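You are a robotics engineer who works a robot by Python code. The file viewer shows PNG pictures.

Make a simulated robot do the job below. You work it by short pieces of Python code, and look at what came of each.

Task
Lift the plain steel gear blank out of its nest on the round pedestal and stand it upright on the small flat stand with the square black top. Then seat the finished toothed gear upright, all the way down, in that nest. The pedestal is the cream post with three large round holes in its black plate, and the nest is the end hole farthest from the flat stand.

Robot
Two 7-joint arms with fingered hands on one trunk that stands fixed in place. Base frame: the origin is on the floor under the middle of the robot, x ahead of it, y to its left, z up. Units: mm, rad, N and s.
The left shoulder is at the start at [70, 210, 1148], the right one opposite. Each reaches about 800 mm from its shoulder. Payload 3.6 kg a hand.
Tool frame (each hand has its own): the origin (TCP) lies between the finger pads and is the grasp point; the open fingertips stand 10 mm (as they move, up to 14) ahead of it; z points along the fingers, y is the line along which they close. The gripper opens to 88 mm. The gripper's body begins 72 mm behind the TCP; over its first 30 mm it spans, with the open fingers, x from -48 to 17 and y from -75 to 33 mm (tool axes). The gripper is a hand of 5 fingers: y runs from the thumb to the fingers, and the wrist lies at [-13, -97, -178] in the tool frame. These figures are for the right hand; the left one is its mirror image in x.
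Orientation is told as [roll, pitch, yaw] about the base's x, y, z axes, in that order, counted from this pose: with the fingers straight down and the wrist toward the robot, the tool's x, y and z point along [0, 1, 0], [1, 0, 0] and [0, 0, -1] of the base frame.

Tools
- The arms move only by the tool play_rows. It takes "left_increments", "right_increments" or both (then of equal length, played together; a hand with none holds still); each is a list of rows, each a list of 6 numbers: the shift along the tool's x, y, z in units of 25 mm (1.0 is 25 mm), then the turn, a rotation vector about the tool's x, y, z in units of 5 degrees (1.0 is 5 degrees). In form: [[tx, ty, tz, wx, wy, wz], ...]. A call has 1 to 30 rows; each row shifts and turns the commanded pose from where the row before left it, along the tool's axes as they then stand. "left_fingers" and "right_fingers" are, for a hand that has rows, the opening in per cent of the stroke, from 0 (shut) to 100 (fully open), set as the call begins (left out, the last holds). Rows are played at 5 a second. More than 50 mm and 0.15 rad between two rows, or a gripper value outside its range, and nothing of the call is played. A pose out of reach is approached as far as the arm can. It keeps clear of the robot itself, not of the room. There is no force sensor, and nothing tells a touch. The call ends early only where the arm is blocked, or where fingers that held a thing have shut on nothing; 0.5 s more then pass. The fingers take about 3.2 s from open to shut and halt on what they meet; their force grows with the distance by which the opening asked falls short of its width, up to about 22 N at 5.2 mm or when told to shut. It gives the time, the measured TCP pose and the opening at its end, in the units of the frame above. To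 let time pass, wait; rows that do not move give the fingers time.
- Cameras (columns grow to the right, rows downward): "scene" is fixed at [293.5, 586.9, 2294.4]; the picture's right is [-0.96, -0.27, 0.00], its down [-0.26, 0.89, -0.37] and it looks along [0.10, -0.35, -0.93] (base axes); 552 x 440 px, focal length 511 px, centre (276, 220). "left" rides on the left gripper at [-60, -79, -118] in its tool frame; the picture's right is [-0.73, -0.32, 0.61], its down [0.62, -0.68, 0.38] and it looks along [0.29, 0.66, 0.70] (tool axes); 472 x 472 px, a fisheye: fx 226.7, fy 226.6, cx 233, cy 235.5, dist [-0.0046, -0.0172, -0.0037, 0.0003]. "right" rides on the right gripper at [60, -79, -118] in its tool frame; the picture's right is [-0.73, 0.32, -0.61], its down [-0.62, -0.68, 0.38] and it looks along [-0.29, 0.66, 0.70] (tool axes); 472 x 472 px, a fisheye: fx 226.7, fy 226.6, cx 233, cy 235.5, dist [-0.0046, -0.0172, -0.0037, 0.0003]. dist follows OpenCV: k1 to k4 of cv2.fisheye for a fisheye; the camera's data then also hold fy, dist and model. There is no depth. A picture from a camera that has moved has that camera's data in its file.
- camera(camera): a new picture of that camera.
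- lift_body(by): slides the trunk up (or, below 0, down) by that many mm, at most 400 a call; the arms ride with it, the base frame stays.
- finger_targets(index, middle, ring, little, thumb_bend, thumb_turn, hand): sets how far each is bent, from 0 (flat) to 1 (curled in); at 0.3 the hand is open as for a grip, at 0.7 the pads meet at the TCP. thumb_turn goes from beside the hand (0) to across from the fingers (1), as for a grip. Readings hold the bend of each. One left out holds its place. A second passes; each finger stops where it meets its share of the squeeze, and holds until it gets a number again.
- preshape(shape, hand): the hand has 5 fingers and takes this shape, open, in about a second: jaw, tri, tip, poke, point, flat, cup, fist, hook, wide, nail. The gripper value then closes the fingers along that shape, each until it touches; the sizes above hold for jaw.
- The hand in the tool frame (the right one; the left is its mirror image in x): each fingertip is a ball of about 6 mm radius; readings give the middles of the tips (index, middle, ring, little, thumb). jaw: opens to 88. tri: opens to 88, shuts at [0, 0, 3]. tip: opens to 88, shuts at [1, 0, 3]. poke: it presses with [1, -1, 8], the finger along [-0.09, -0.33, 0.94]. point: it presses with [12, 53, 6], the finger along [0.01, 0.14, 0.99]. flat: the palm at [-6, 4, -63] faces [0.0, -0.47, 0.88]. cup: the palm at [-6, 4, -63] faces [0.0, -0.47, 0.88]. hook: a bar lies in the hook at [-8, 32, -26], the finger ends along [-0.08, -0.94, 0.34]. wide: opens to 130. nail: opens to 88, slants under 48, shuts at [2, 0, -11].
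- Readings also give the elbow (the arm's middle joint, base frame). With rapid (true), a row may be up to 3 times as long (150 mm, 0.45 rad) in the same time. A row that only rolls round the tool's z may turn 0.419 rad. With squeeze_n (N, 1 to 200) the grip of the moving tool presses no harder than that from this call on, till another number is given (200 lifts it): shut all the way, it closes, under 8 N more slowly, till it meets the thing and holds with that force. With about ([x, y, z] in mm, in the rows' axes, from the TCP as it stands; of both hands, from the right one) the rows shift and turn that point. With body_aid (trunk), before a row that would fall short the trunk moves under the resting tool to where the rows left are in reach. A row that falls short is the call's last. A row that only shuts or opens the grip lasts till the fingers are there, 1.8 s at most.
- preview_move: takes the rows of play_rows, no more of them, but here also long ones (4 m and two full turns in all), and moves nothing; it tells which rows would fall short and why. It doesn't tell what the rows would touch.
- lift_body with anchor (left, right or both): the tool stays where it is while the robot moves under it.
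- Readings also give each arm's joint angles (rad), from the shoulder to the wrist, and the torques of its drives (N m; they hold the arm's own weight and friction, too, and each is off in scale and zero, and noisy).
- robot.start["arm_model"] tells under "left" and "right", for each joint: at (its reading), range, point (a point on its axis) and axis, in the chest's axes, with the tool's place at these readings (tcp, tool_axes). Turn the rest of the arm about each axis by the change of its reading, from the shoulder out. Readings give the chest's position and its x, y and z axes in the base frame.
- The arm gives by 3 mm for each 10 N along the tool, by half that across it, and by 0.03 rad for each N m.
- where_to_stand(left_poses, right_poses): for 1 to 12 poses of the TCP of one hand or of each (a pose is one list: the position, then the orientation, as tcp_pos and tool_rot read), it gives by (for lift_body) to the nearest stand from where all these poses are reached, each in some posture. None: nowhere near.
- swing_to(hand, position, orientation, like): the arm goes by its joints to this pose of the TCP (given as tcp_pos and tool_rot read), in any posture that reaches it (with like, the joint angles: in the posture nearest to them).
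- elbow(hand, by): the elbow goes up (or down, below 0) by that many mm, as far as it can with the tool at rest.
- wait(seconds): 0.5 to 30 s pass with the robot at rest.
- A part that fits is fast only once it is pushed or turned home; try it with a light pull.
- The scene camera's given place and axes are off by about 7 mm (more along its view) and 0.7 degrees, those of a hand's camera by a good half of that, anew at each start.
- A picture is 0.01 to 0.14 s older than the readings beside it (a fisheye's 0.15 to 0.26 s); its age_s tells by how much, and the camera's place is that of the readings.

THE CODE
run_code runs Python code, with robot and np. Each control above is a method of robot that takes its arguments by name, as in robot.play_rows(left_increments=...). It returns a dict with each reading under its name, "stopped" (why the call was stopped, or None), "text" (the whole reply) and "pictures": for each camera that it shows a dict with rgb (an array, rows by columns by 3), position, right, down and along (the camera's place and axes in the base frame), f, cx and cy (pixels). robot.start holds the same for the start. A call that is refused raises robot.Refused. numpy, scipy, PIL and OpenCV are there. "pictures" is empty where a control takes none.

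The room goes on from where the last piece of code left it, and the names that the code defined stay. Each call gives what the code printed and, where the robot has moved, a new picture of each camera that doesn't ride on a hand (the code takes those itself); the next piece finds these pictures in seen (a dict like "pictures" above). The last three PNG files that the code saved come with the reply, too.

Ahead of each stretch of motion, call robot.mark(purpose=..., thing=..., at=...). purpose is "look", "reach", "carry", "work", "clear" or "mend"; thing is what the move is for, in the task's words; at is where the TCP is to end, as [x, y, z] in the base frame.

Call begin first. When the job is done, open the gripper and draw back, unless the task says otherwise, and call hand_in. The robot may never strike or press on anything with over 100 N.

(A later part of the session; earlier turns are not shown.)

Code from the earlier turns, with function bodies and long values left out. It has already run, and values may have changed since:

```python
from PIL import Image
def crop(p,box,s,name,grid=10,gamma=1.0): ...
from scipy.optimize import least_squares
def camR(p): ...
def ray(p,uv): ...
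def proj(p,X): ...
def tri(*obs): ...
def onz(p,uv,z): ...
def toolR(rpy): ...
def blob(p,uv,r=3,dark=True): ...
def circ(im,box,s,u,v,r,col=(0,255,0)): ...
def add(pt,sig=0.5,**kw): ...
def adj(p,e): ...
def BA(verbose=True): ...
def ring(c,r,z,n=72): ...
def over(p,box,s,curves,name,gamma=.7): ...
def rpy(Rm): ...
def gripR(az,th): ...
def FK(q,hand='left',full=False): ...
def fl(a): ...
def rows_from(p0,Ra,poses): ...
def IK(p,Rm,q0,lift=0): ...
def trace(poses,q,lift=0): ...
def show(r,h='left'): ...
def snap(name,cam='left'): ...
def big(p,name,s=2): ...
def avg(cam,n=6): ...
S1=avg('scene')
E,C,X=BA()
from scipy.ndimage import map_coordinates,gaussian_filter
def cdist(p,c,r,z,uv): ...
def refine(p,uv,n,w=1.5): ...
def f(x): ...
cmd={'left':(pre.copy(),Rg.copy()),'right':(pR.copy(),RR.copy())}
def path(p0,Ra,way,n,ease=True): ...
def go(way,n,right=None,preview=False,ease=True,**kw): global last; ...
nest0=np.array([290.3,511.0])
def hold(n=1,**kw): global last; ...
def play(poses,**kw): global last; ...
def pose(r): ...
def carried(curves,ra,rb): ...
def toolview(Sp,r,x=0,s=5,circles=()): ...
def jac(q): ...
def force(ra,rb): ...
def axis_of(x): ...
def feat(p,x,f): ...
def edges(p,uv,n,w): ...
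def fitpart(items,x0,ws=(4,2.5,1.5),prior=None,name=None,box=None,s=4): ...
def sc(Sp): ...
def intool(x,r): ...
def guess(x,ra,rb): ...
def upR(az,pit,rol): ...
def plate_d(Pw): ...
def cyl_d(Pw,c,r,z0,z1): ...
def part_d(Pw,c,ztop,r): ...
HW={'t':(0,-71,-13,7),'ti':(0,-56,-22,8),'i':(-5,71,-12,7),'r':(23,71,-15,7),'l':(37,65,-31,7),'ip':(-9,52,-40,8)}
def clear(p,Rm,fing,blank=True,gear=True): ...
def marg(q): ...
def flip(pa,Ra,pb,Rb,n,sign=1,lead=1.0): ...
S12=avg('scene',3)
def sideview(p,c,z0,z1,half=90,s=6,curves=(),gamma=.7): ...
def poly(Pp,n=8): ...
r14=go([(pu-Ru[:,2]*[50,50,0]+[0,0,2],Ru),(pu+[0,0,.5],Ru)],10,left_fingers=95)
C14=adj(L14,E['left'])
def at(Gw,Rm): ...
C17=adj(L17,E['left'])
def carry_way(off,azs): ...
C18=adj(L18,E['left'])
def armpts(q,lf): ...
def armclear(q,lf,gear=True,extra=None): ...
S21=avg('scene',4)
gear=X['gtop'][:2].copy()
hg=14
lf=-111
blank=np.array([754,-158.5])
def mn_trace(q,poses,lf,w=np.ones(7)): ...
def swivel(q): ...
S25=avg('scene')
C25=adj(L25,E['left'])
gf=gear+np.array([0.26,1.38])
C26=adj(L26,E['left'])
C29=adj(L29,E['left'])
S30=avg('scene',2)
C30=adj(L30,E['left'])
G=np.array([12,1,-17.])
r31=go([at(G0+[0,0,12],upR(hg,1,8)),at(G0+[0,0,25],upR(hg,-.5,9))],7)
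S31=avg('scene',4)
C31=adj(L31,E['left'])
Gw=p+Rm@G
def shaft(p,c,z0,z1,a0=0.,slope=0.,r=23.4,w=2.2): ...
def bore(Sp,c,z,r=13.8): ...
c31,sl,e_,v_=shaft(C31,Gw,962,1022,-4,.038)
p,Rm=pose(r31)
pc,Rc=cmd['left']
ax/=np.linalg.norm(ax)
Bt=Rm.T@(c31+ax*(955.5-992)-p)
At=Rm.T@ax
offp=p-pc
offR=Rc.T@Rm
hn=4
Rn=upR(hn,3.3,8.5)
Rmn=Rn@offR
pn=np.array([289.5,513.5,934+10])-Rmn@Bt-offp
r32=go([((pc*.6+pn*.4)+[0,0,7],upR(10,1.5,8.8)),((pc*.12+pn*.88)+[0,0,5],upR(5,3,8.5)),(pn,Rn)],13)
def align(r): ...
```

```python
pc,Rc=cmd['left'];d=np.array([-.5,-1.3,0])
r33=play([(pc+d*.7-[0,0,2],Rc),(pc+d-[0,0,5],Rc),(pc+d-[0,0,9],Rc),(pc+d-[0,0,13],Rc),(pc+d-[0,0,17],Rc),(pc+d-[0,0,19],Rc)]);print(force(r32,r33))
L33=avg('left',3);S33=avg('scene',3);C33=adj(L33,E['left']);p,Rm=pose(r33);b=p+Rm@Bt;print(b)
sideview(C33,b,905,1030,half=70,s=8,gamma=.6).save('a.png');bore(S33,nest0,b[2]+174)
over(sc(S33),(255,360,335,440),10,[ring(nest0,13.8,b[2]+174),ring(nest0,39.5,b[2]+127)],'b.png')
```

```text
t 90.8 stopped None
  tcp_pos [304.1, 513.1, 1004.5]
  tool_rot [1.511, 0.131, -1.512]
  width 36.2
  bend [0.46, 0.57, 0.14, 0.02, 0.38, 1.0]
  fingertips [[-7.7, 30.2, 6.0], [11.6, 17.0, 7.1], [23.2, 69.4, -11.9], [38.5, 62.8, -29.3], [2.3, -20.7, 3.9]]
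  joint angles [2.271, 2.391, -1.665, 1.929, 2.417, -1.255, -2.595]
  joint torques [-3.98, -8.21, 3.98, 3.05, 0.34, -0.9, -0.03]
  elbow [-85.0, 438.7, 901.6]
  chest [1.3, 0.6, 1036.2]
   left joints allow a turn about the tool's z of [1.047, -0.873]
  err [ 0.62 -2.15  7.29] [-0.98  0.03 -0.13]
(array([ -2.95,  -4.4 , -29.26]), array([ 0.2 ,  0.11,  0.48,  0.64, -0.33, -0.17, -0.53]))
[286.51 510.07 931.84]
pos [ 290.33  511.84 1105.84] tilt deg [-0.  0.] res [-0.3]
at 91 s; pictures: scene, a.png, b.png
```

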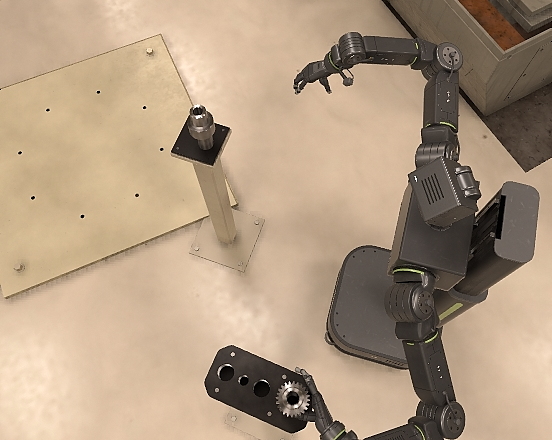

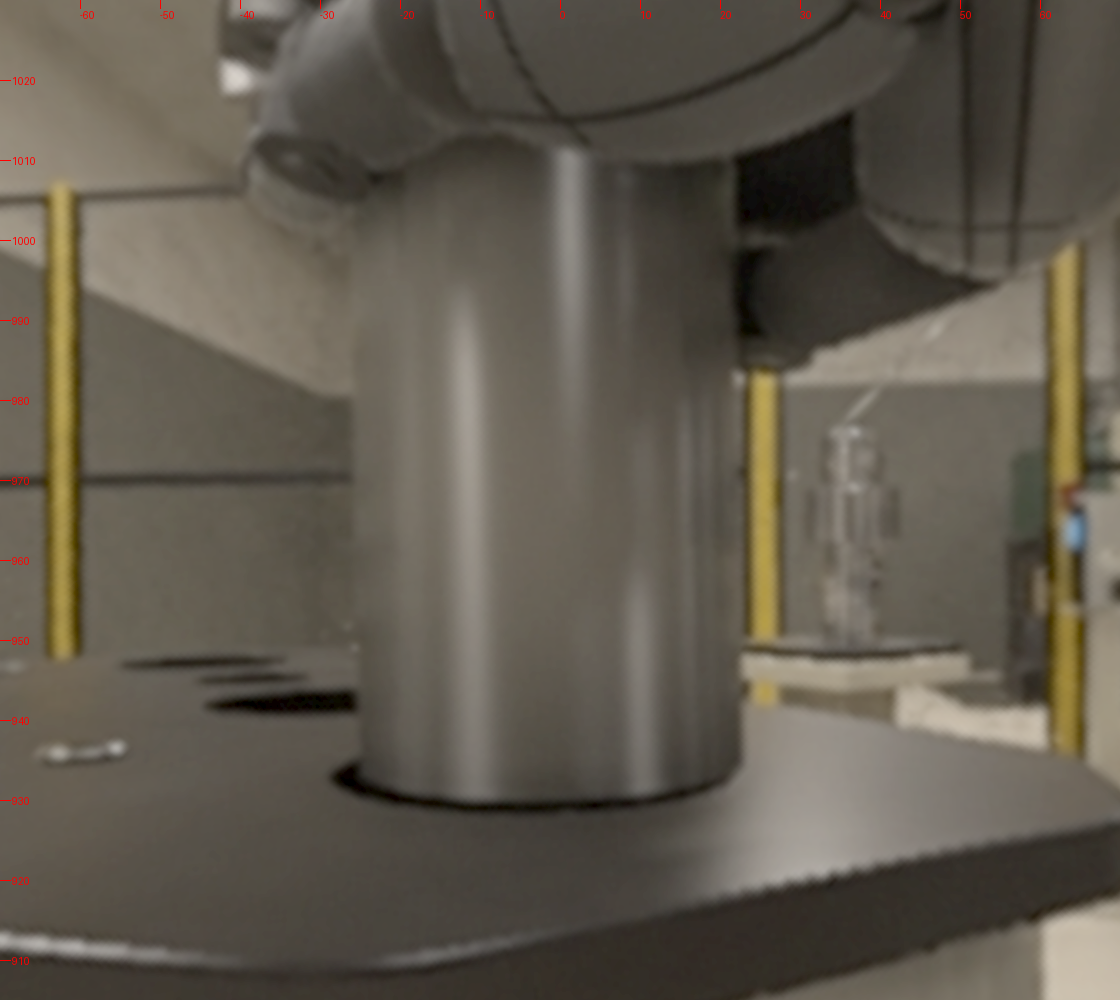

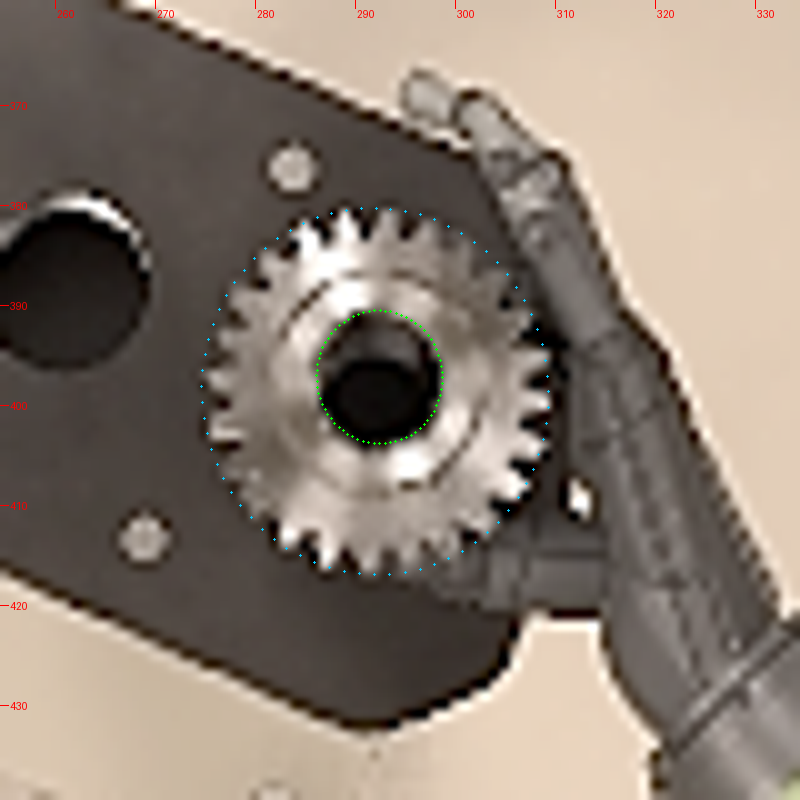

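```python
pc,Rc=cmd['left'];d=np.array([1.8,0.7,0])
robot.mark(purpose='mend',thing='finished toothed gear',at=fl(pc+d))
r34=play([(pc+[0,0,4],Rc),(pc+d*.3+[0,0,7.5],Rc),(pc+d*.7+[0,0,8],Rc),(pc+d+[0,0,7.5],Rc),(pc+d+[0,0,6],Rc),(pc+d+[0,0,4],Rc)]);print(force(r32,r34))
L34=avg('left',3);S34=avg('scene',3);C34=adj(L34,E['left']);p,Rm=pose(r34);b=p+Rm@Bt;print(b)
sideview(C34,b,905,1030,half=70,s=8,gamma=.6).save('a.png');bore(S34,nest0,b[2]+174)
over(sc(S34),(255,360,335,440),10,[ring(nest0,13.8,b[2]+174),ring(nest0,39.5,b[2]+127)],'b.png')
```

```text
t 92.3 stopped None
  tcp_pos [305.8, 514.9, 1005.4]
  tool_rot [1.509, 0.134, -1.513]
  width 35.8
  bend [0.45, 0.57, 0.14, 0.02, 0.4, 1.0]
  fingertips [[-8.3, 29.9, 5.4], [9.9, 17.2, 6.3], [23.2, 69.4, -11.9], [38.5, 62.8, -29.3], [0.1, -20.2, 4.1]]
  joint angles [2.269, 2.384, -1.66, 1.93, 2.416, -1.255, -2.59]
  joint torques [-0.44, -9.73, 6.97, 3.21, 1.89, 0.8, -0.27]
  elbow [-86.8, 441.3, 905.7]
  chest [1.1, 1.4, 1034.9]
   left joints allow a turn about the tool's z of [1.047, -0.873]
  err [ 0.52 -1.05  4.19] [-0.82  0.15 -0.17]
(array([ -1.39,  -3.02, -18.21]), array([ 1.13,  0.92, -0.14,  0.41, -0.16, -0.08, -0.41]))
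[288.05 512.1  932.77]
pos [ 291.92  513.18 1106.77] tilt deg [-0.  0.] res [-0.4]
at 92 s; pictures: scene, a.png, b.png
```

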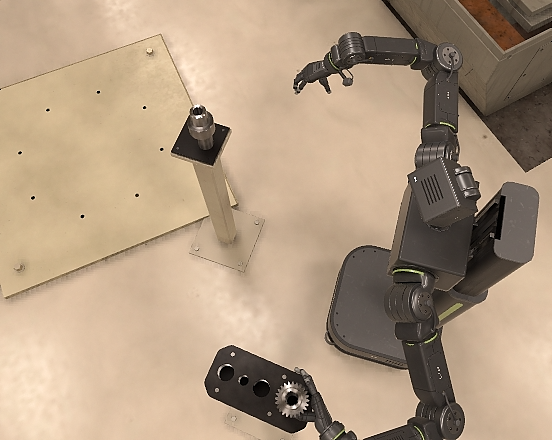

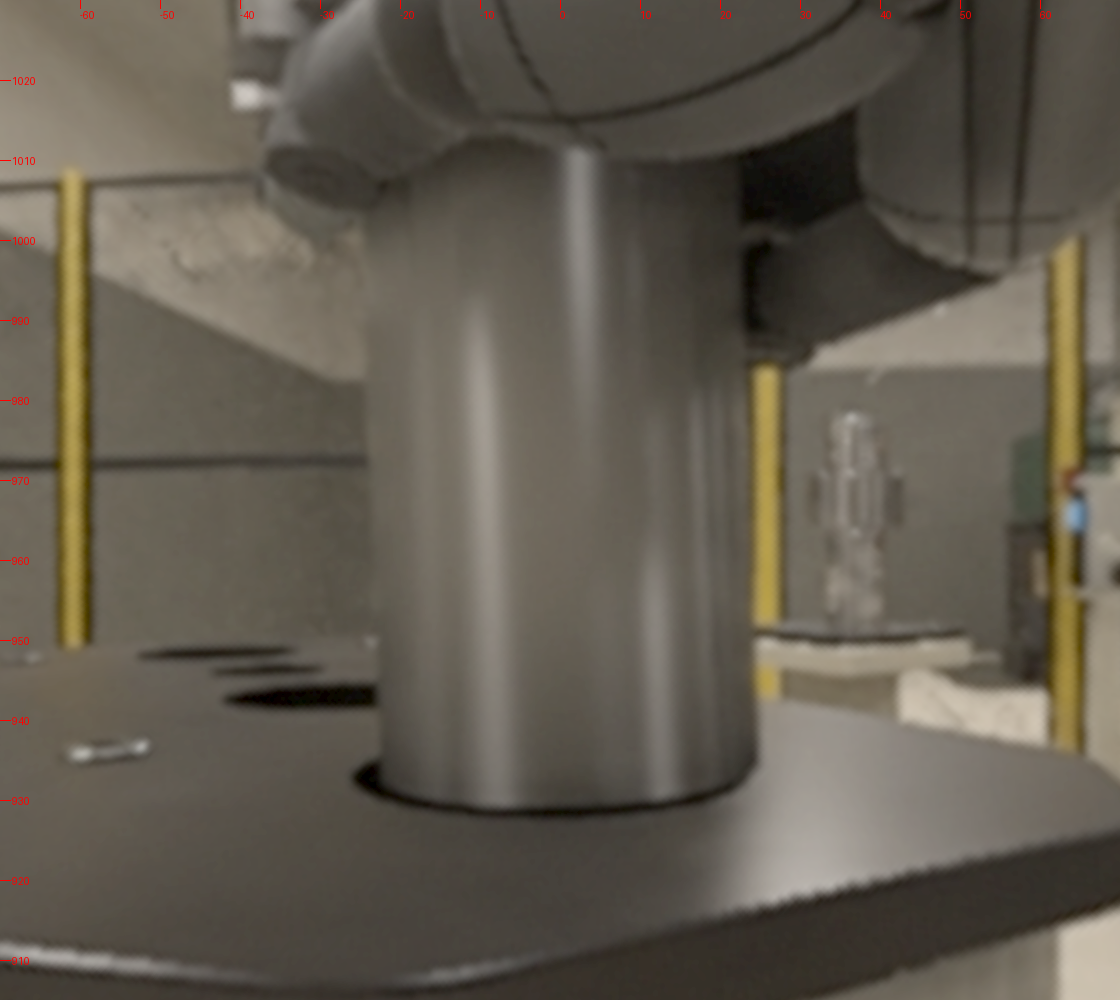

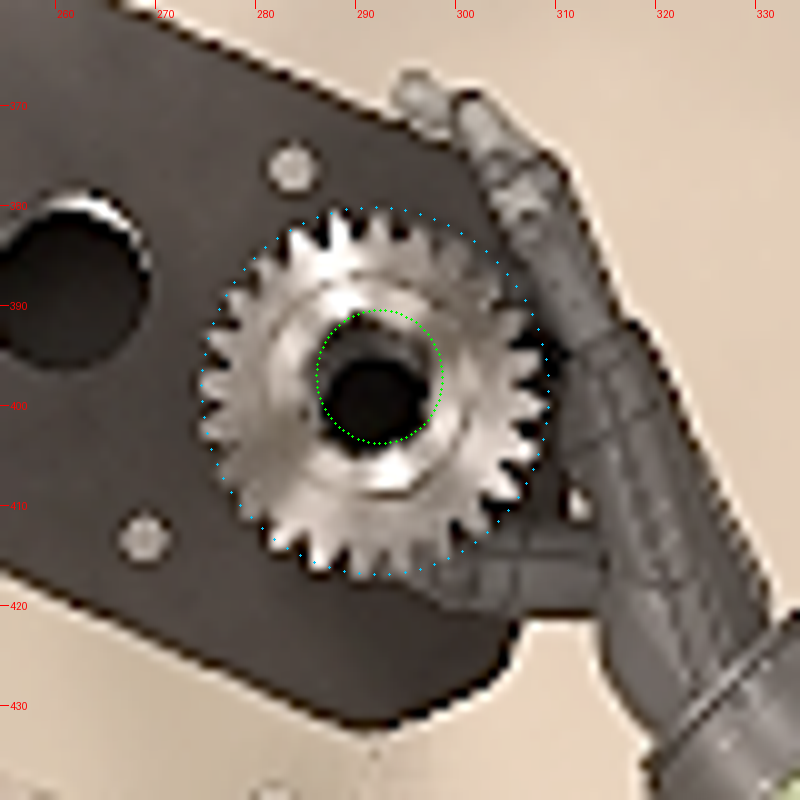

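```python
pc,Rc=cmd['left'];Gc=pc+Rc@G
Rn2=upR(hn,2.9,8.9)
r35=play([at(Gc+[0,0,5],Rc),at(Gc+[0,0,10],Rn2),at(Gc+[-.2,-.2,13],Rn2),at(Gc+[-.3,-.3,11.5],Rn2),at(Gc+[-.3,-.3,9],Rn2)]);print(force(r32,r35))
def look(r):
    Lp=avg('left',4);Sp=avg('scene',4);Cp=adj(Lp,E['left']);p,Rm=pose(r);b=p+Rm@Bt;print(b)
    sideview(Cp,b,905,1030,half=70,s=8,gamma=.6).save('a.png');bore(Sp,nest0,b[2]+174)
    over(sc(Sp),(255,360,335,440),10,[ring(nest0,13.8,b[2]+174),ring(nest0,39.5,b[2]+127)],'b.png');return Lp,Sp
L35,S35=look(r35)
```

```text
t 93.8 stopped None
  tcp_pos [305.5, 515.3, 1010.3]
  tool_rot [1.525, 0.146, -1.513]
  width 35.8
  bend [0.45, 0.56, 0.14, 0.02, 0.41, 1.0]
  fingertips [[-8.8, 31.4, 6.1], [8.6, 18.2, 8.0], [23.2, 69.4, -11.9], [38.5, 62.8, -29.3], [0.1, -18.5, 4.2]]
  joint angles [2.272, 2.382, -1.648, 1.937, 2.416, -1.255, -2.59]
  joint torques [3.23, -13.05, 13.15, 3.41, 4.15, 3.57, -0.48]
  elbow [-82.9, 443.8, 903.8]
  chest [2.5, 2.5, 1035.2]
   left joints allow a turn about the tool's z of [1.047, -0.873]
  err [ 0.44 -0.44 -0.04] [-0.5  -0.34 -0.28]
(array([-0.26, -0.17, -0.21]), array([ 0.54,  0.9 , -0.1 ,  0.42, -0.05,  0.06, -0.05]))
[288.85 513.47 937.38]
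pos [ 290.84  510.48 1111.38] tilt deg [-0.  0.] res [-0.1]
at 94 s; pictures: scene, a.png, b.png
```

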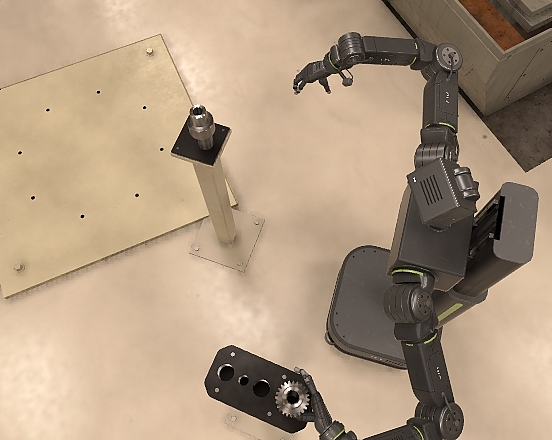

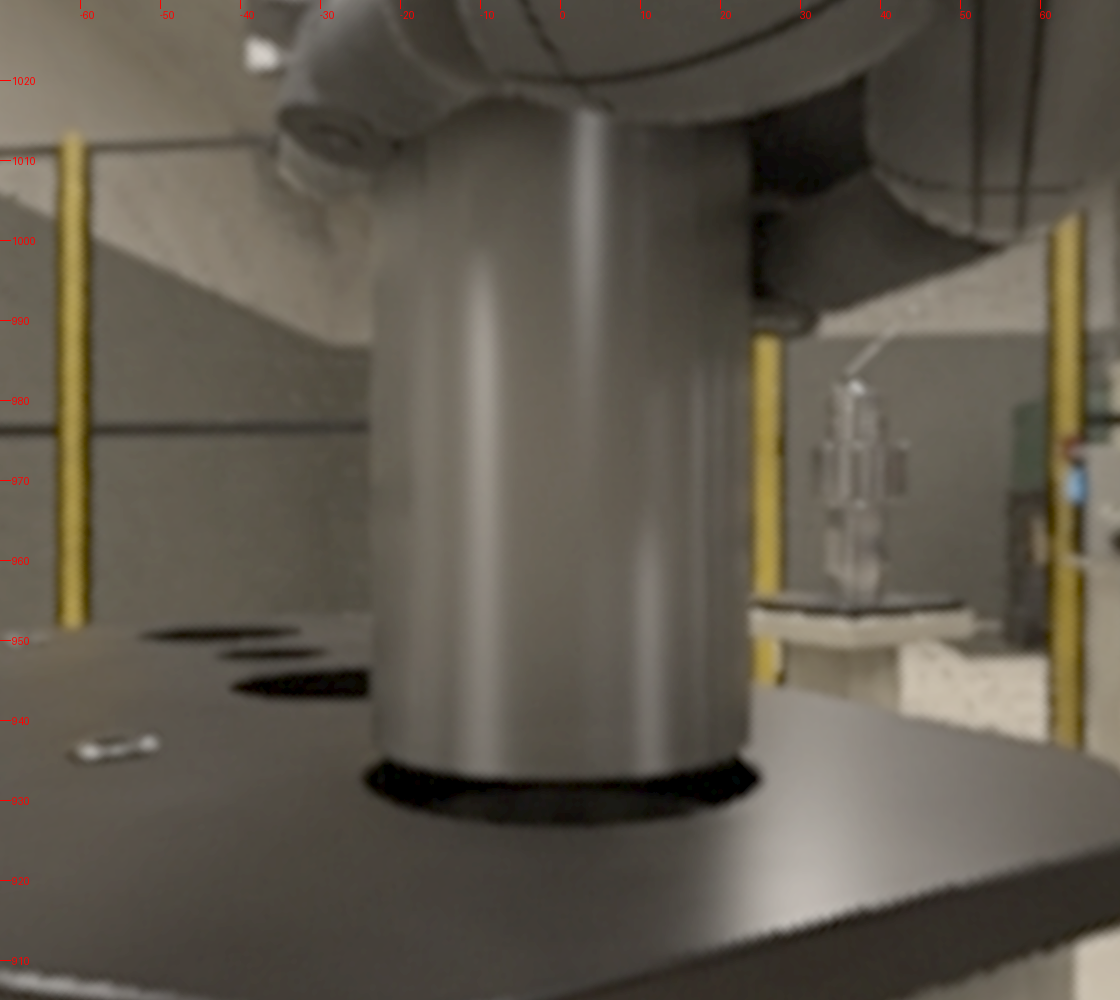

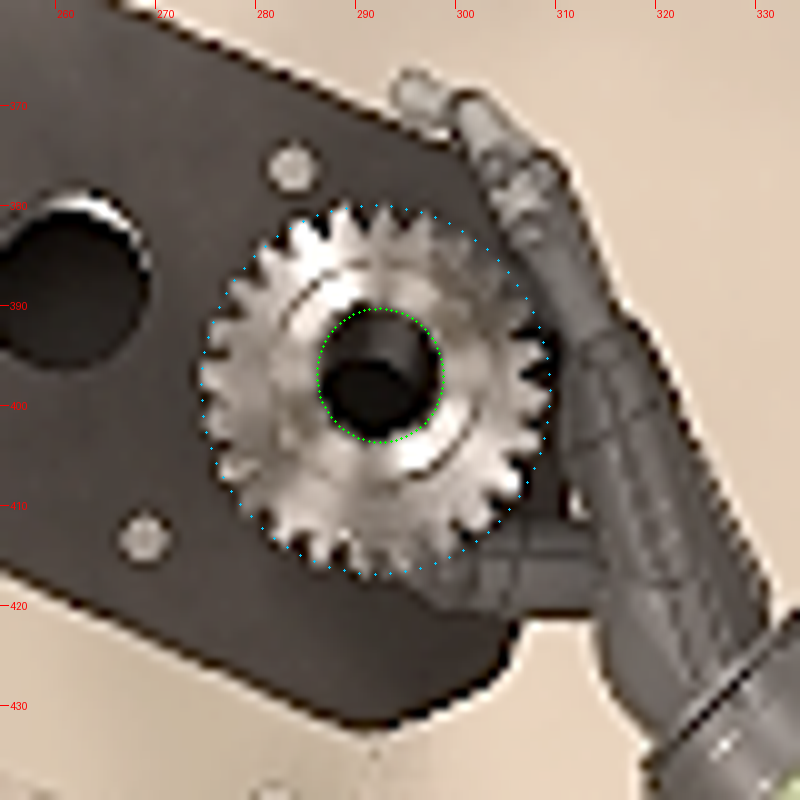

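```python
pc,Rc=cmd['left'];d=np.array([-.25,.25,0])
robot.mark(purpose='carry',thing='finished toothed gear',at=fl(pc-[0,0,54]))
r36=play([(pc+d-[0,0,z],Rc) for z in (2,4.5,7,10,13)]);print(force(r35,r36))
L36,S36=look(r36)
```

```text
t 95.2 stopped None
  tcp_pos [305.3, 515.1, 997.6]
  tool_rot [1.525, 0.146, -1.513]
  width 35.8
  bend [0.45, 0.56, 0.14, 0.02, 0.41, 1.0]
  fingertips [[-8.8, 31.4, 6.1], [8.6, 18.2, 8.0], [23.2, 69.4, -11.9], [38.5, 62.8, -29.3], [0.1, -18.5, 4.2]]
  joint angles [2.283, 2.402, -1.681, 1.934, 2.409, -1.257, -2.623]
  joint torques [3.24, -13.04, 13.25, 3.41, 4.3, 3.34, -0.46]
  elbow [-85.2, 438.4, 896.2]
  chest [2.5, 2.6, 1035.2]
   left joints allow a turn about the tool's z of [1.047, -0.873]
  err [ 0.49 -0.89  0.26] [-0.5  -0.34 -0.28]
(array([-1.52, -0.63,  0.1 ]), array([ 0.04, -0.22, -0.03, -0.17,  0.02, -0.02,  0.01]))
[288.65 513.27 924.68]
pos [ 290.92  510.75 1098.68] tilt deg [-0.  0.] res [-0.2]
at 95 s; pictures: scene, a.png, b.png
```

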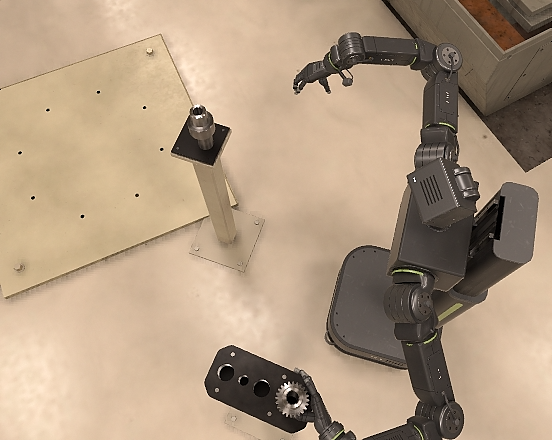

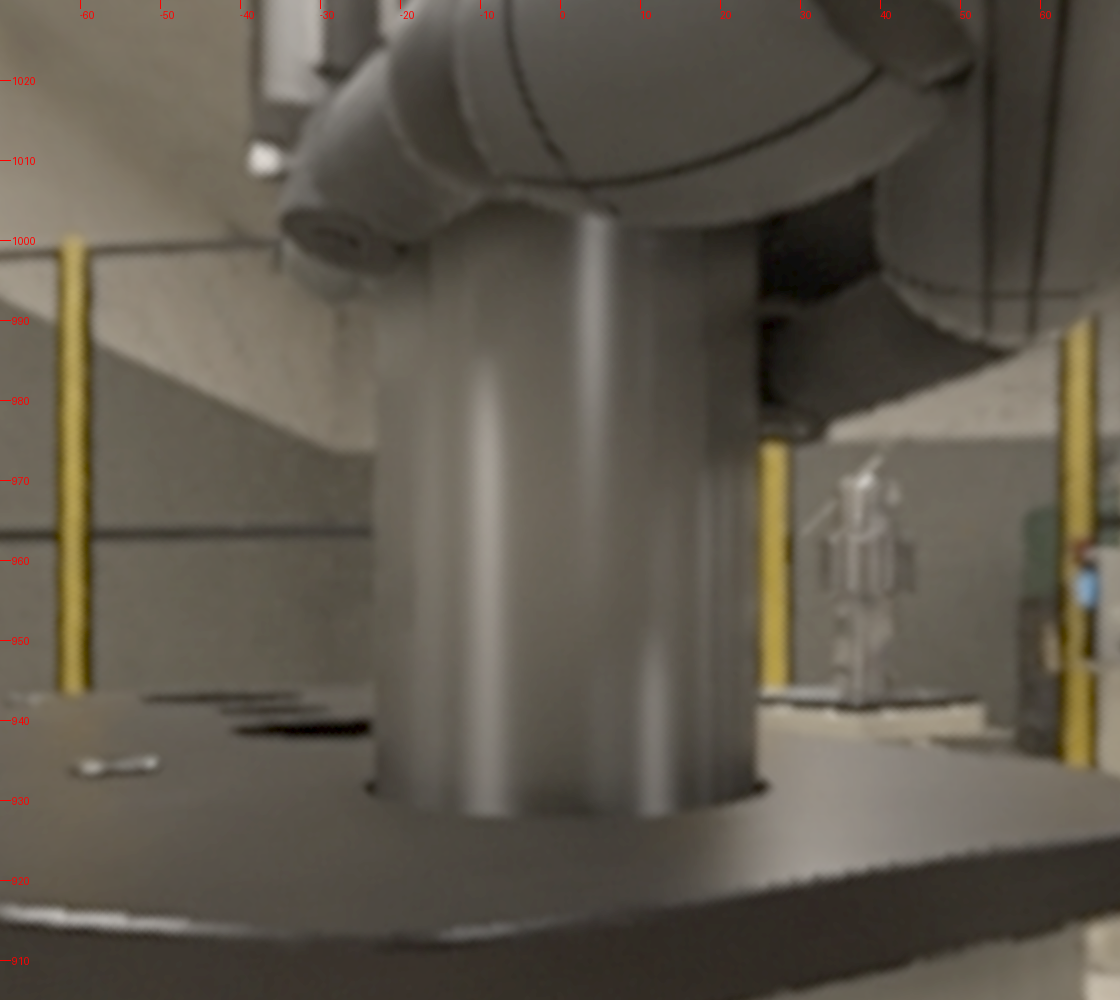

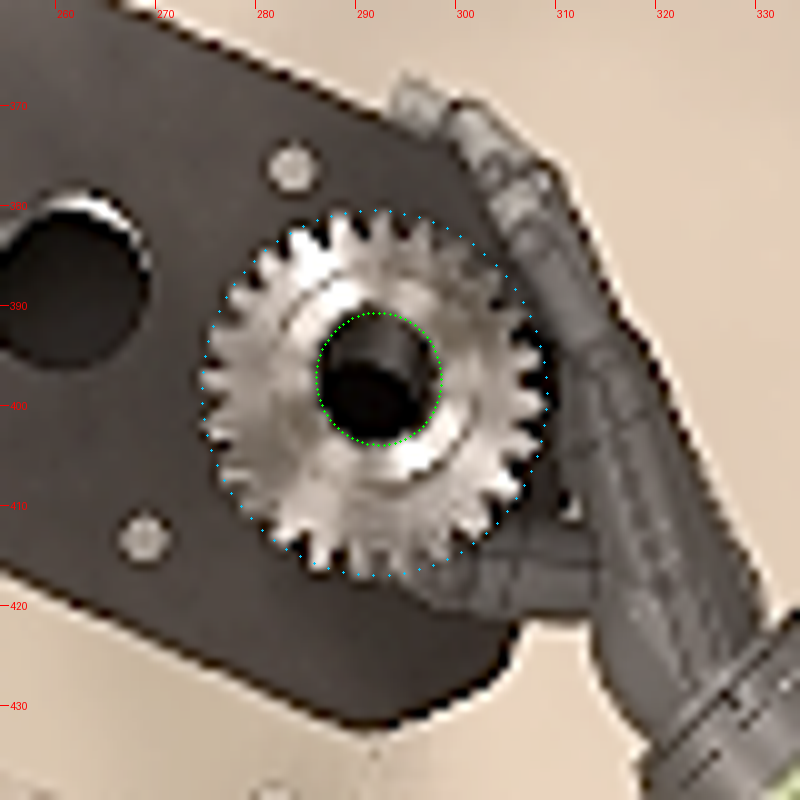

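```python
pc,Rc=cmd['left'];d=np.array([-.3,.4,0])
r37=play([(pc+d-[0,0,z],Rc) for z in (3,9,16,23,29,34,38,41,43.5,45)]);print(force(r36,r37))
L37,S37=look(r37)
```

```text
t 97.5 stopped None
  tcp_pos [305.5, 514.8, 957.4]
  tool_rot [1.52, 0.139, -1.513]
  width 36.4
  bend [0.45, 0.56, 0.14, 0.02, 0.41, 1.0]
  fingertips [[-7.2, 30.7, 5.5], [10.8, 17.9, 7.0], [23.2, 69.4, -11.9], [38.5, 62.8, -29.3], [3.3, -18.7, 5.0]]
  joint angles [2.311, 2.459, -1.785, 1.916, 2.384, -1.26, -2.719]
  joint torques [-1.94, -10.1, 6.22, 3.66, 1.56, 0.16, -0.21]
  elbow [-84.5, 426.4, 882.4]
  chest [1.6, 0.9, 1037.1]
   left joints allow a turn about the tool's z of [0.873, -0.698]
  err [ 0.99 -1.59  5.06] [-0.92 -0.08 -0.24]
(array([ -0.52,  -6.25, -20.35]), array([-0.37, -0.58,  0.5 ,  0.33, -0.27, -0.16, -0.41]))
[288.52 512.43 884.57]
pos [ 289.7   509.19 1058.57] tilt deg [-0.  0.] res [-0.2]
at 98 s; pictures: scene, a.png, b.png
```

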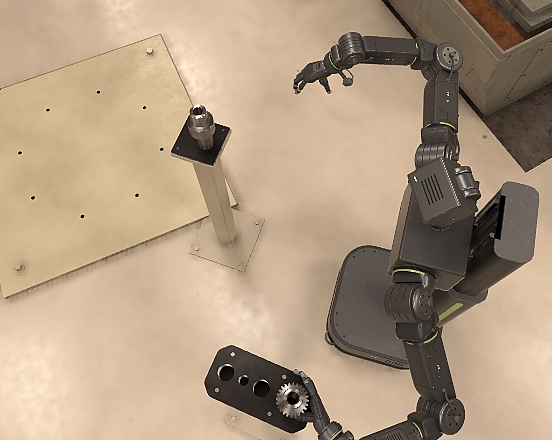

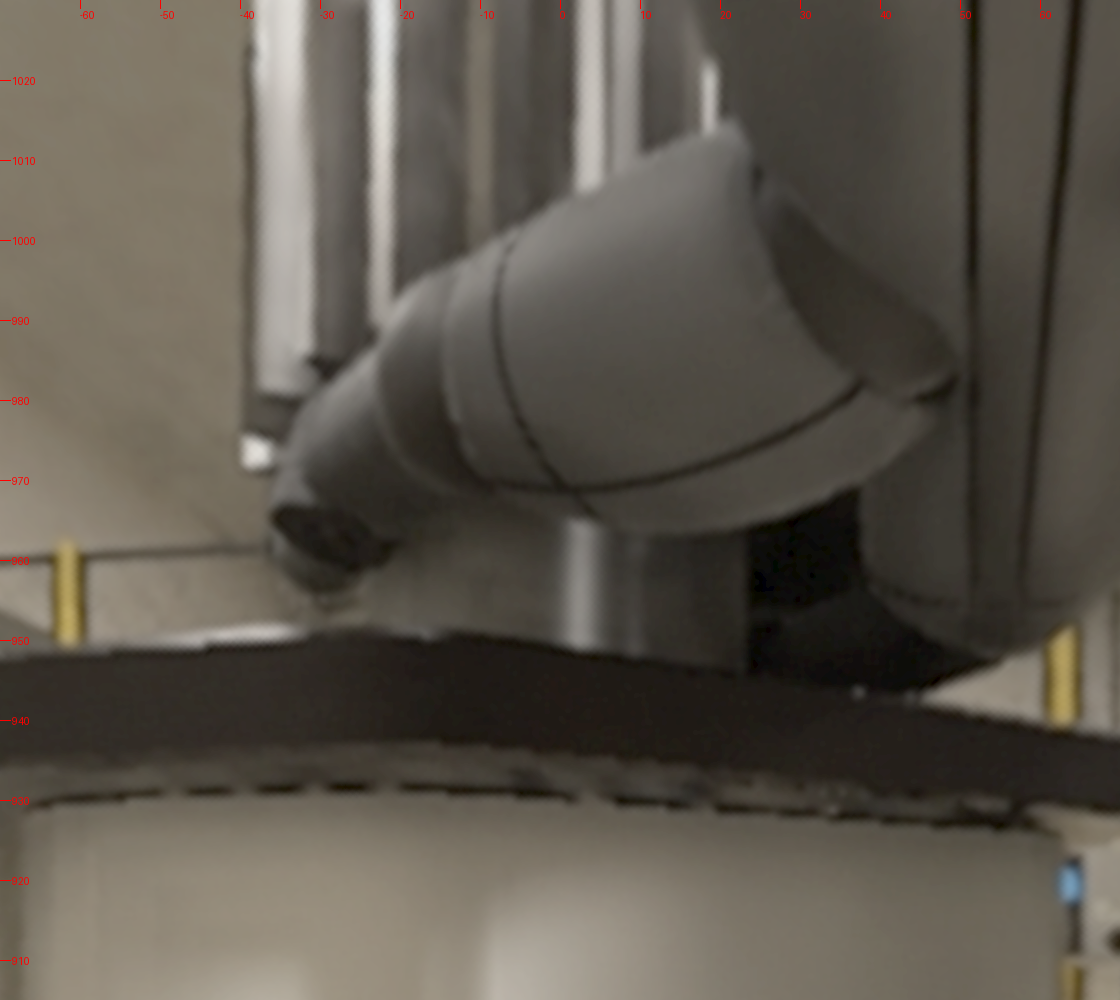

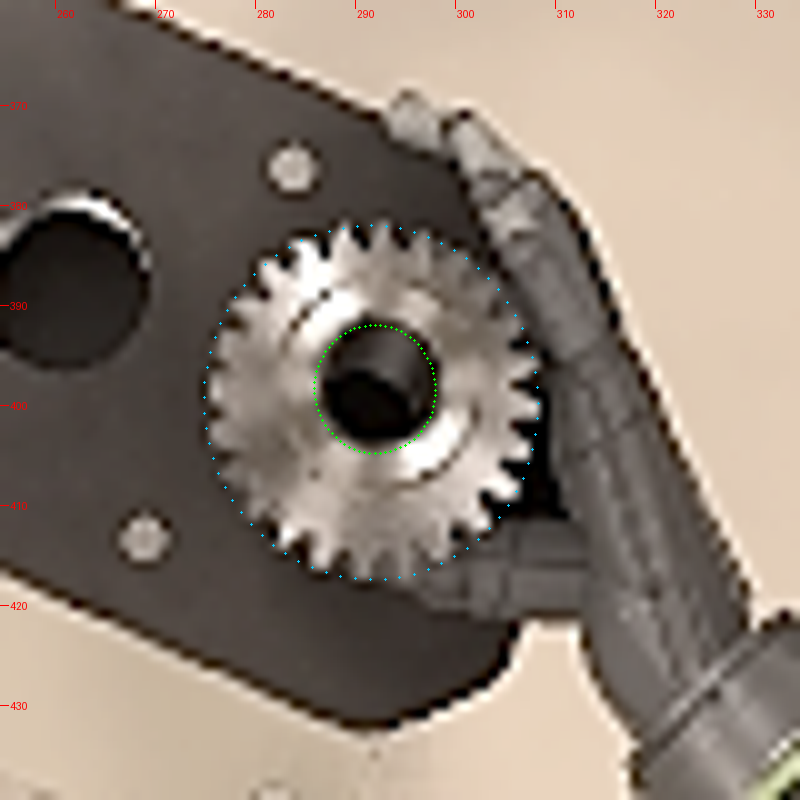

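```python
pc,Rc=cmd['left'];Ro=upR(hn,4,4)
h_=np.array([np.cos(np.radians(hn)),np.sin(np.radians(hn)),0])
robot.mark(purpose='clear',thing='finished toothed gear',at=[255,500,1130])
po=pc+[-2.5,.3,1.5]
r38=play([(pc+(po-pc)*s,upR(hn,2.9+1.1*s,8.9-4.9*s)) for s in (.25,.55,.85,1,1,1,1,1,1,1,1,1)],left_fingers=90);print(force(r14,r38))
L38,S38=look(r38)
wayO=[(po-h_*28+[0,0,2],Ro),(po-h_*46+[0,-2,40],upR(5,6,4)),([255,500,1130],upR(8,15,4))]
q=np.array(r38['left_joint angles']);ps=path(*cmd['left'],wayO,14)
for (p,Rm),q in zip(ps,mn_trace(q,[cmd['left']]+ps,lf)): print(p.round(),round(marg(q),2),clear(p,Rm,HW,True,False),armclear(q,lf,False))
go(wayO,14,preview=True)
```

```text
t 101.3 stopped None
  tcp_pos [303.9, 516.4, 955.1]
  tool_rot [1.505, 0.066, -1.506]
  width 120.4
  bend [0.19, 0.2, 0.12, 0.0, 0.04, 1.0]
  fingertips [[-5.0, 63.8, -7.3], [8.7, 63.7, -6.2], [23.0, 71.6, -14.0], [38.5, 65.5, -31.0], [0.2, -65.0, -7.2]]
  joint angles [2.313, 2.47, -1.799, 1.902, 2.412, -1.255, -2.681]
  joint torques [-2.34, -8.78, 5.08, 1.89, 0.54, 0.42, -0.02]
  elbow [-87.2, 423.0, 880.8]
  chest [0.3, 0.1, 1036.2]
   left joints allow a turn about the tool's z of [0.873, -0.698]
  err [ 1.89 -0.29  1.26] [-0.19 -0.25 -0.02]
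(array([-0.49, -1.55,  0.63]), array([-0.52,  0.02,  0.35,  0.48, -0.12,  0.03,  0.  ]))
[286.2  508.53 882.83]
pos [ 289.62  511.29 1056.83] tilt deg [0. 0.] res [-0.3]
[299. 517. 954.] 0.09 plate:ip 2 blank:tm 7 cam-plate 63 ARM plate 91 post 179 stand 655 elb [-89. 424. 880.]
[289. 516. 954.] 0.07 plate:ip 3 blank:tm 13 cam-plate 71 ARM plate 100 post 186 stand 655 elb [-94. 419. 879.]
[277. 515. 955.] 0.04 plate:ip 4 blank:tm 23 cam-plate 83 ARM plate 111 post 197 stand 655 elb [-101.  413.  878.]
[265. 514. 964.] 0.03 plate:i 14 blank:ti 30 cam-plate 93 ARM plate 124 post 210 stand 655 elb [-107.  409.  881.]
[257. 512. 987.] 0.04 plate:i 38 blank:ti 34 cam-plate 103 ARM plate 143 post 229 stand 655 elb [-113.  413.  892.]
[ 256.  510. 1007.] 0.07 plate:i 58 blank:ti 34 cam-plate 108 ARM plate 155 post 242 stand 655 elb [-113.  420.  903.]
[ 256.  509. 1027.] 0.1 plate:i 78 blank:ti 37 cam-plate 116 ARM plate 169 post 256 stand 655 elb [-113.  427.  915.]
[ 255.  507. 1047.] 0.11 plate:i 99 blank:i 46 cam-plate 127 ARM plate 184 post 270 stand 655 elb [-112.  434.  927.]
[ 255.  505. 1067.] 0.11 plate:i 119 blank:ti 49 cam-plate 141 ARM plate 201 post 286 stand 655 elb [-110.  442.  940.]
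[ 255.  504. 1088.] 0.1 plate:i 140 blank:ti 57 cam-plate 157 ARM plate 217 post 301 stand 655 elb [-106.  450.  954.]
[ 255.  502. 1106.] 0.09 plate:i 159 blank:ti 68 cam-plate 172 ARM plate 229 post 313 stand 655 elb [-102.  457.  967.]
[ 255.  501. 1119.] 0.08 plate:i 173 blank:ti 77 cam-plate 184 ARM plate 237 post 313 stand 655 elb [-98. 462. 977.]
[ 255.  500. 1127.] 0.07 plate:i 181 blank:i 84 cam-plate 192 ARM plate 237 post 313 stand 655 elb [-96. 465. 983.]
[ 255.  500. 1130.] 0.07 plate:i 184 blank:i 86 cam-plate 194 ARM plate 236 post 312 stand 655 elb [-95. 466. 985.]
max step 24.44050575407317 0.0257431696225887
every row is in reach
at 101 s; pictures: scene, a.png, b.png
```

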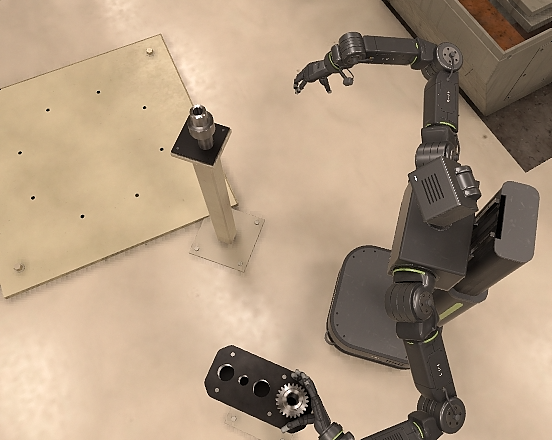

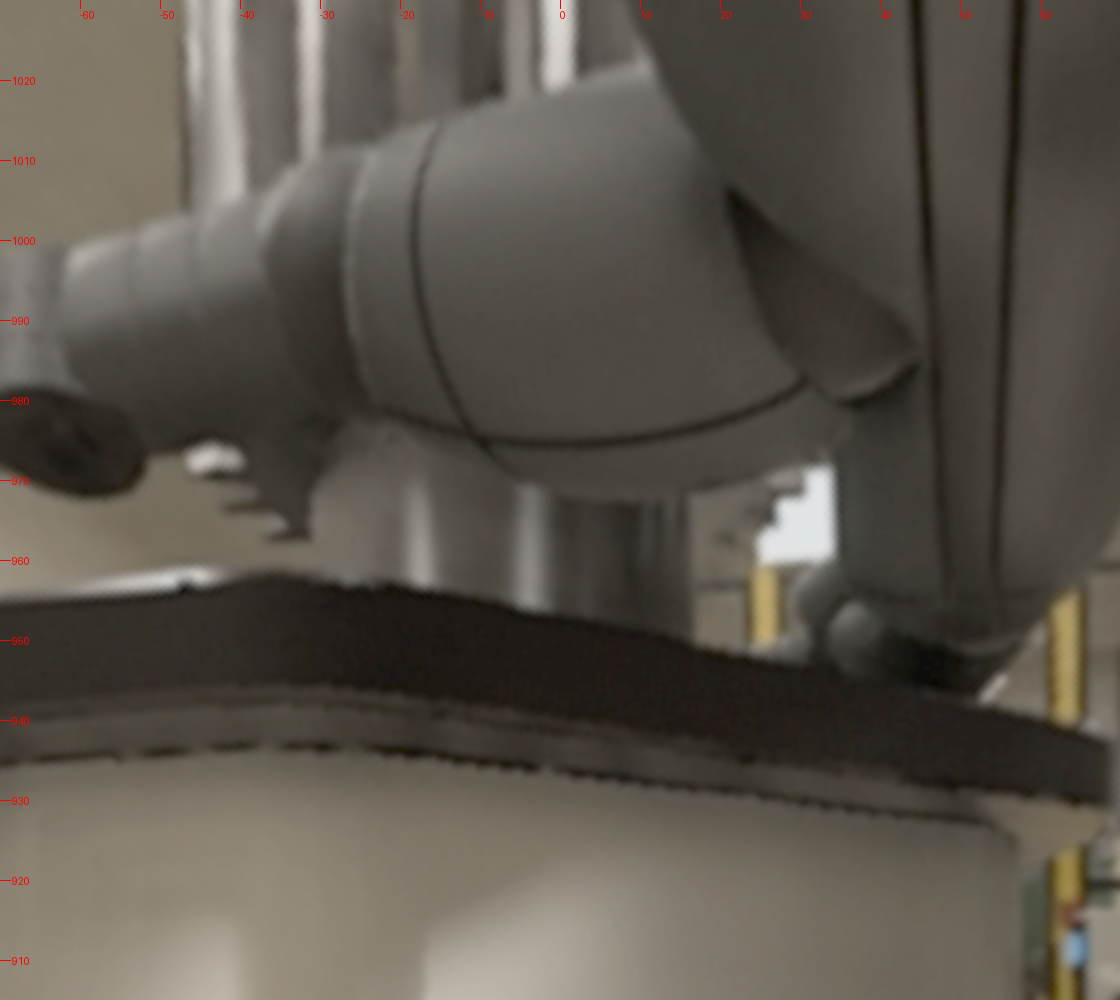

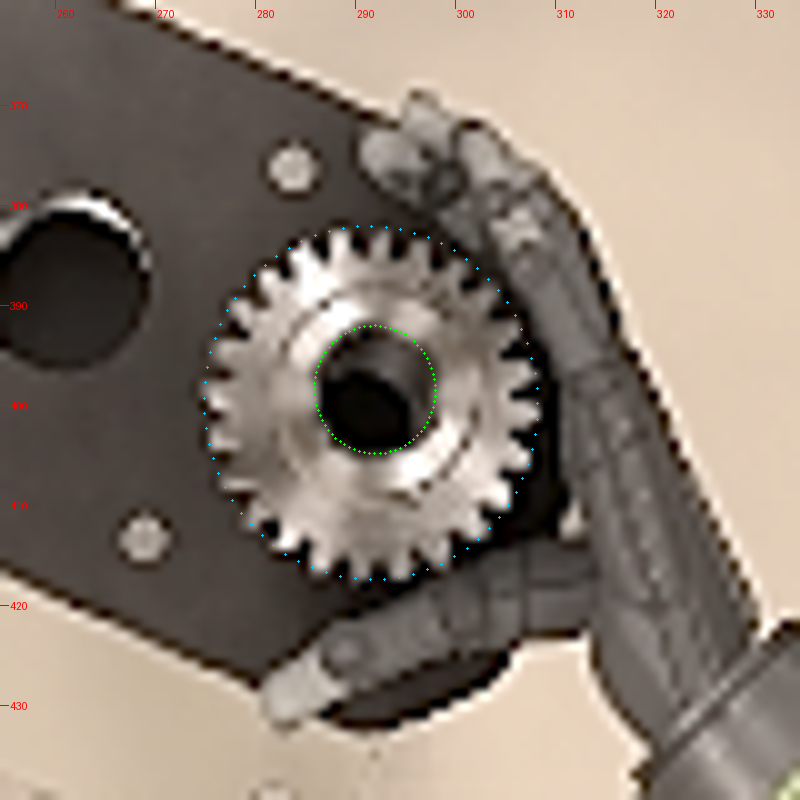

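```python
wayO=[(po-h_*28+[0,0,2],Ro),(po-h_*46+[0,-2,40],upR(5,6,4)),([250,485,1185],upR(10,12,4))]
go(wayO,15,preview=True)
robot.mark(purpose='clear',thing='finished toothed gear',at=[250,485,1185])
r39=go(wayO,15)
L39=avg('left',4);S39=avg('scene',4);R39=avg('right',4)
cv_=[ring([291,513],38.5,968.5)]
a=sideview(C14,nest0,920,1010,half=60,s=5,curves=cv_,gamma=.55);b=sideview(adj(L38,E['left']),nest0,920,1010,half=60,s=5,curves=cv_,gamma=.55)
W=Image.new('RGB',(1200,450));W.paste(a,(0,0));W.paste(b,(600,0));W.save('a.png')
a=sideview(adj(L39,E['left']),nest0,860,1100,half=90,s=3,curves=[ring([291,513],22.3,1061),ring([291,513],39.5,1013)]);b=sideview(adj(R39,E['right']),blank,840,1080,half=120,s=3)
W=Image.new('RGB',(1260,720));W.paste(a,(0,0));W.paste(b,(540,0));W.save('b.png')
bore(S39,nest0,1062);big(S39,'c.png')
```

```text
max step 26.7892864877936 0.026275811455612353
every row is in reach
t 104.8 stopped None
  tcp_pos [251.3, 484.4, 1183.9]
  tool_rot [1.362, 0.067, -1.415]
  width 118.1
  bend [0.19, 0.2, 0.18, 0.11, 0.0, 1.0]
  fingertips [[-5.0, 63.8, -7.3], [8.7, 63.7, -6.2], [22.9, 64.7, -9.0], [37.0, 60.0, -25.7], [0.2, -65.0, -7.2]]
  joint angles [1.887, 2.189, -0.897, 1.894, 2.499, -1.325, -1.943]
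  joint torques [-3.69, -4.41, 4.11, -0.66, 0.27, 0.68, -0.01]
  elbow [-88.6, 471.7, 1003.9]
  chest [0.2, 0.1, 1036.5]
   left joints allow a turn about the tool's z of [1.396, -1.222]
  err [ 1.3 -0.6 -1.1] [-0.06 -0.08 -0.24]
pos [ 289.61  511.62 1062.  ] tilt deg [0. 0.] res [-0.3]
at 105 s; pictures: scene, a.png, b.png, c.png
```

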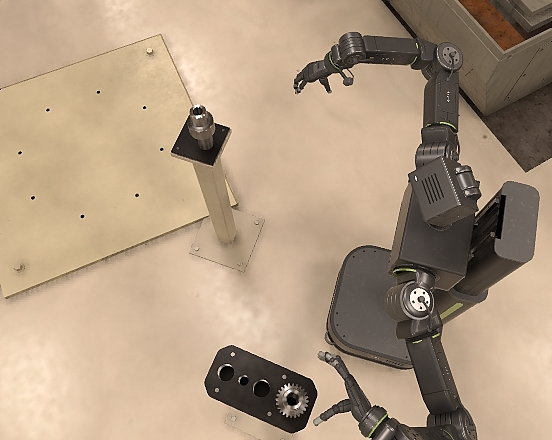

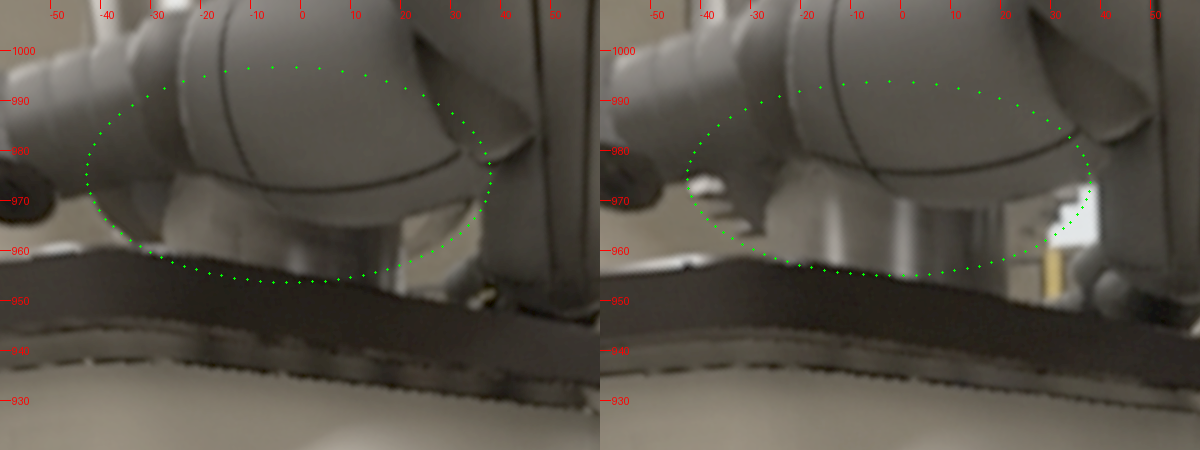

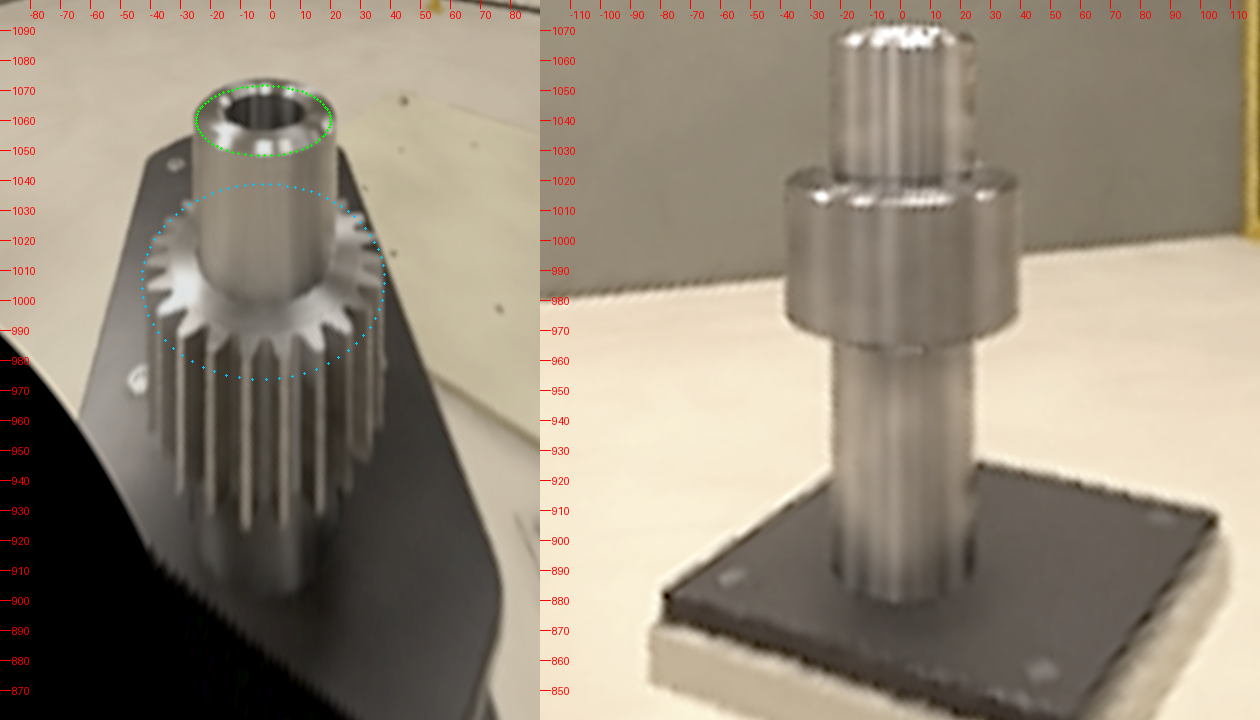

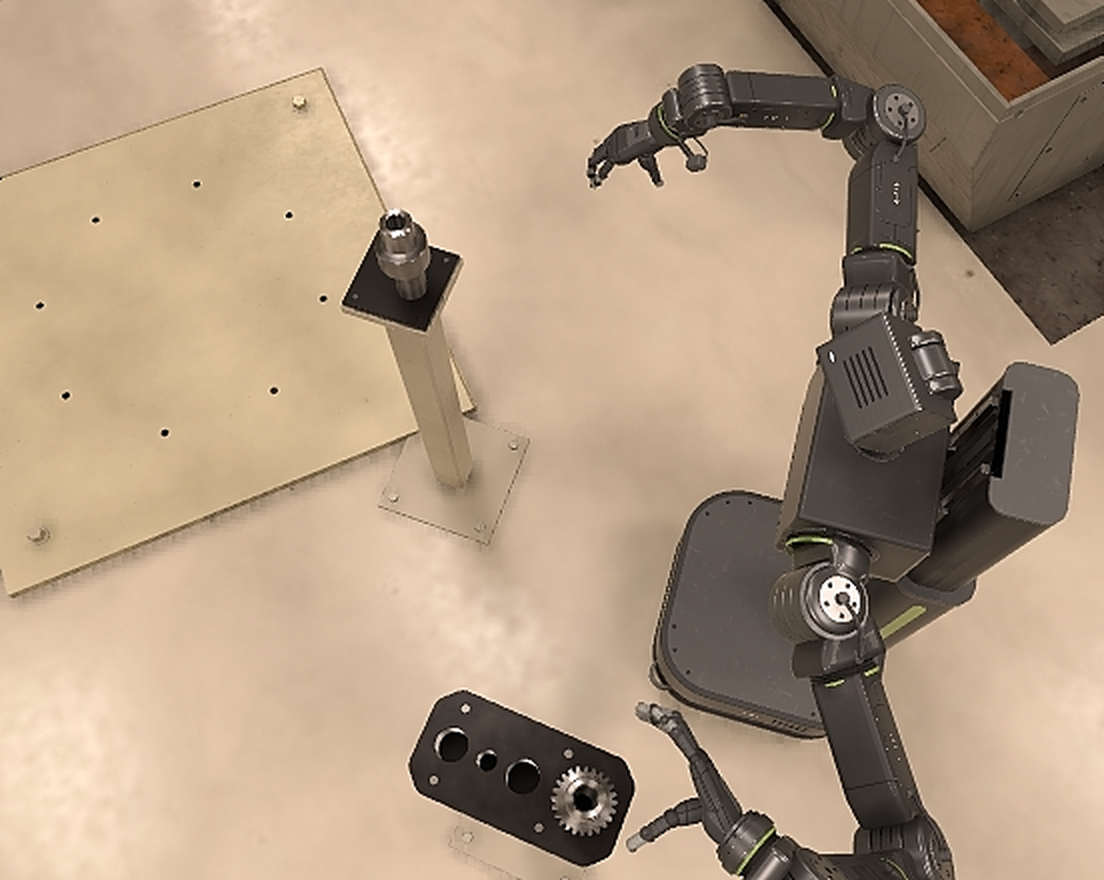

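Request:
hand_in()

```text
Handed in.
```

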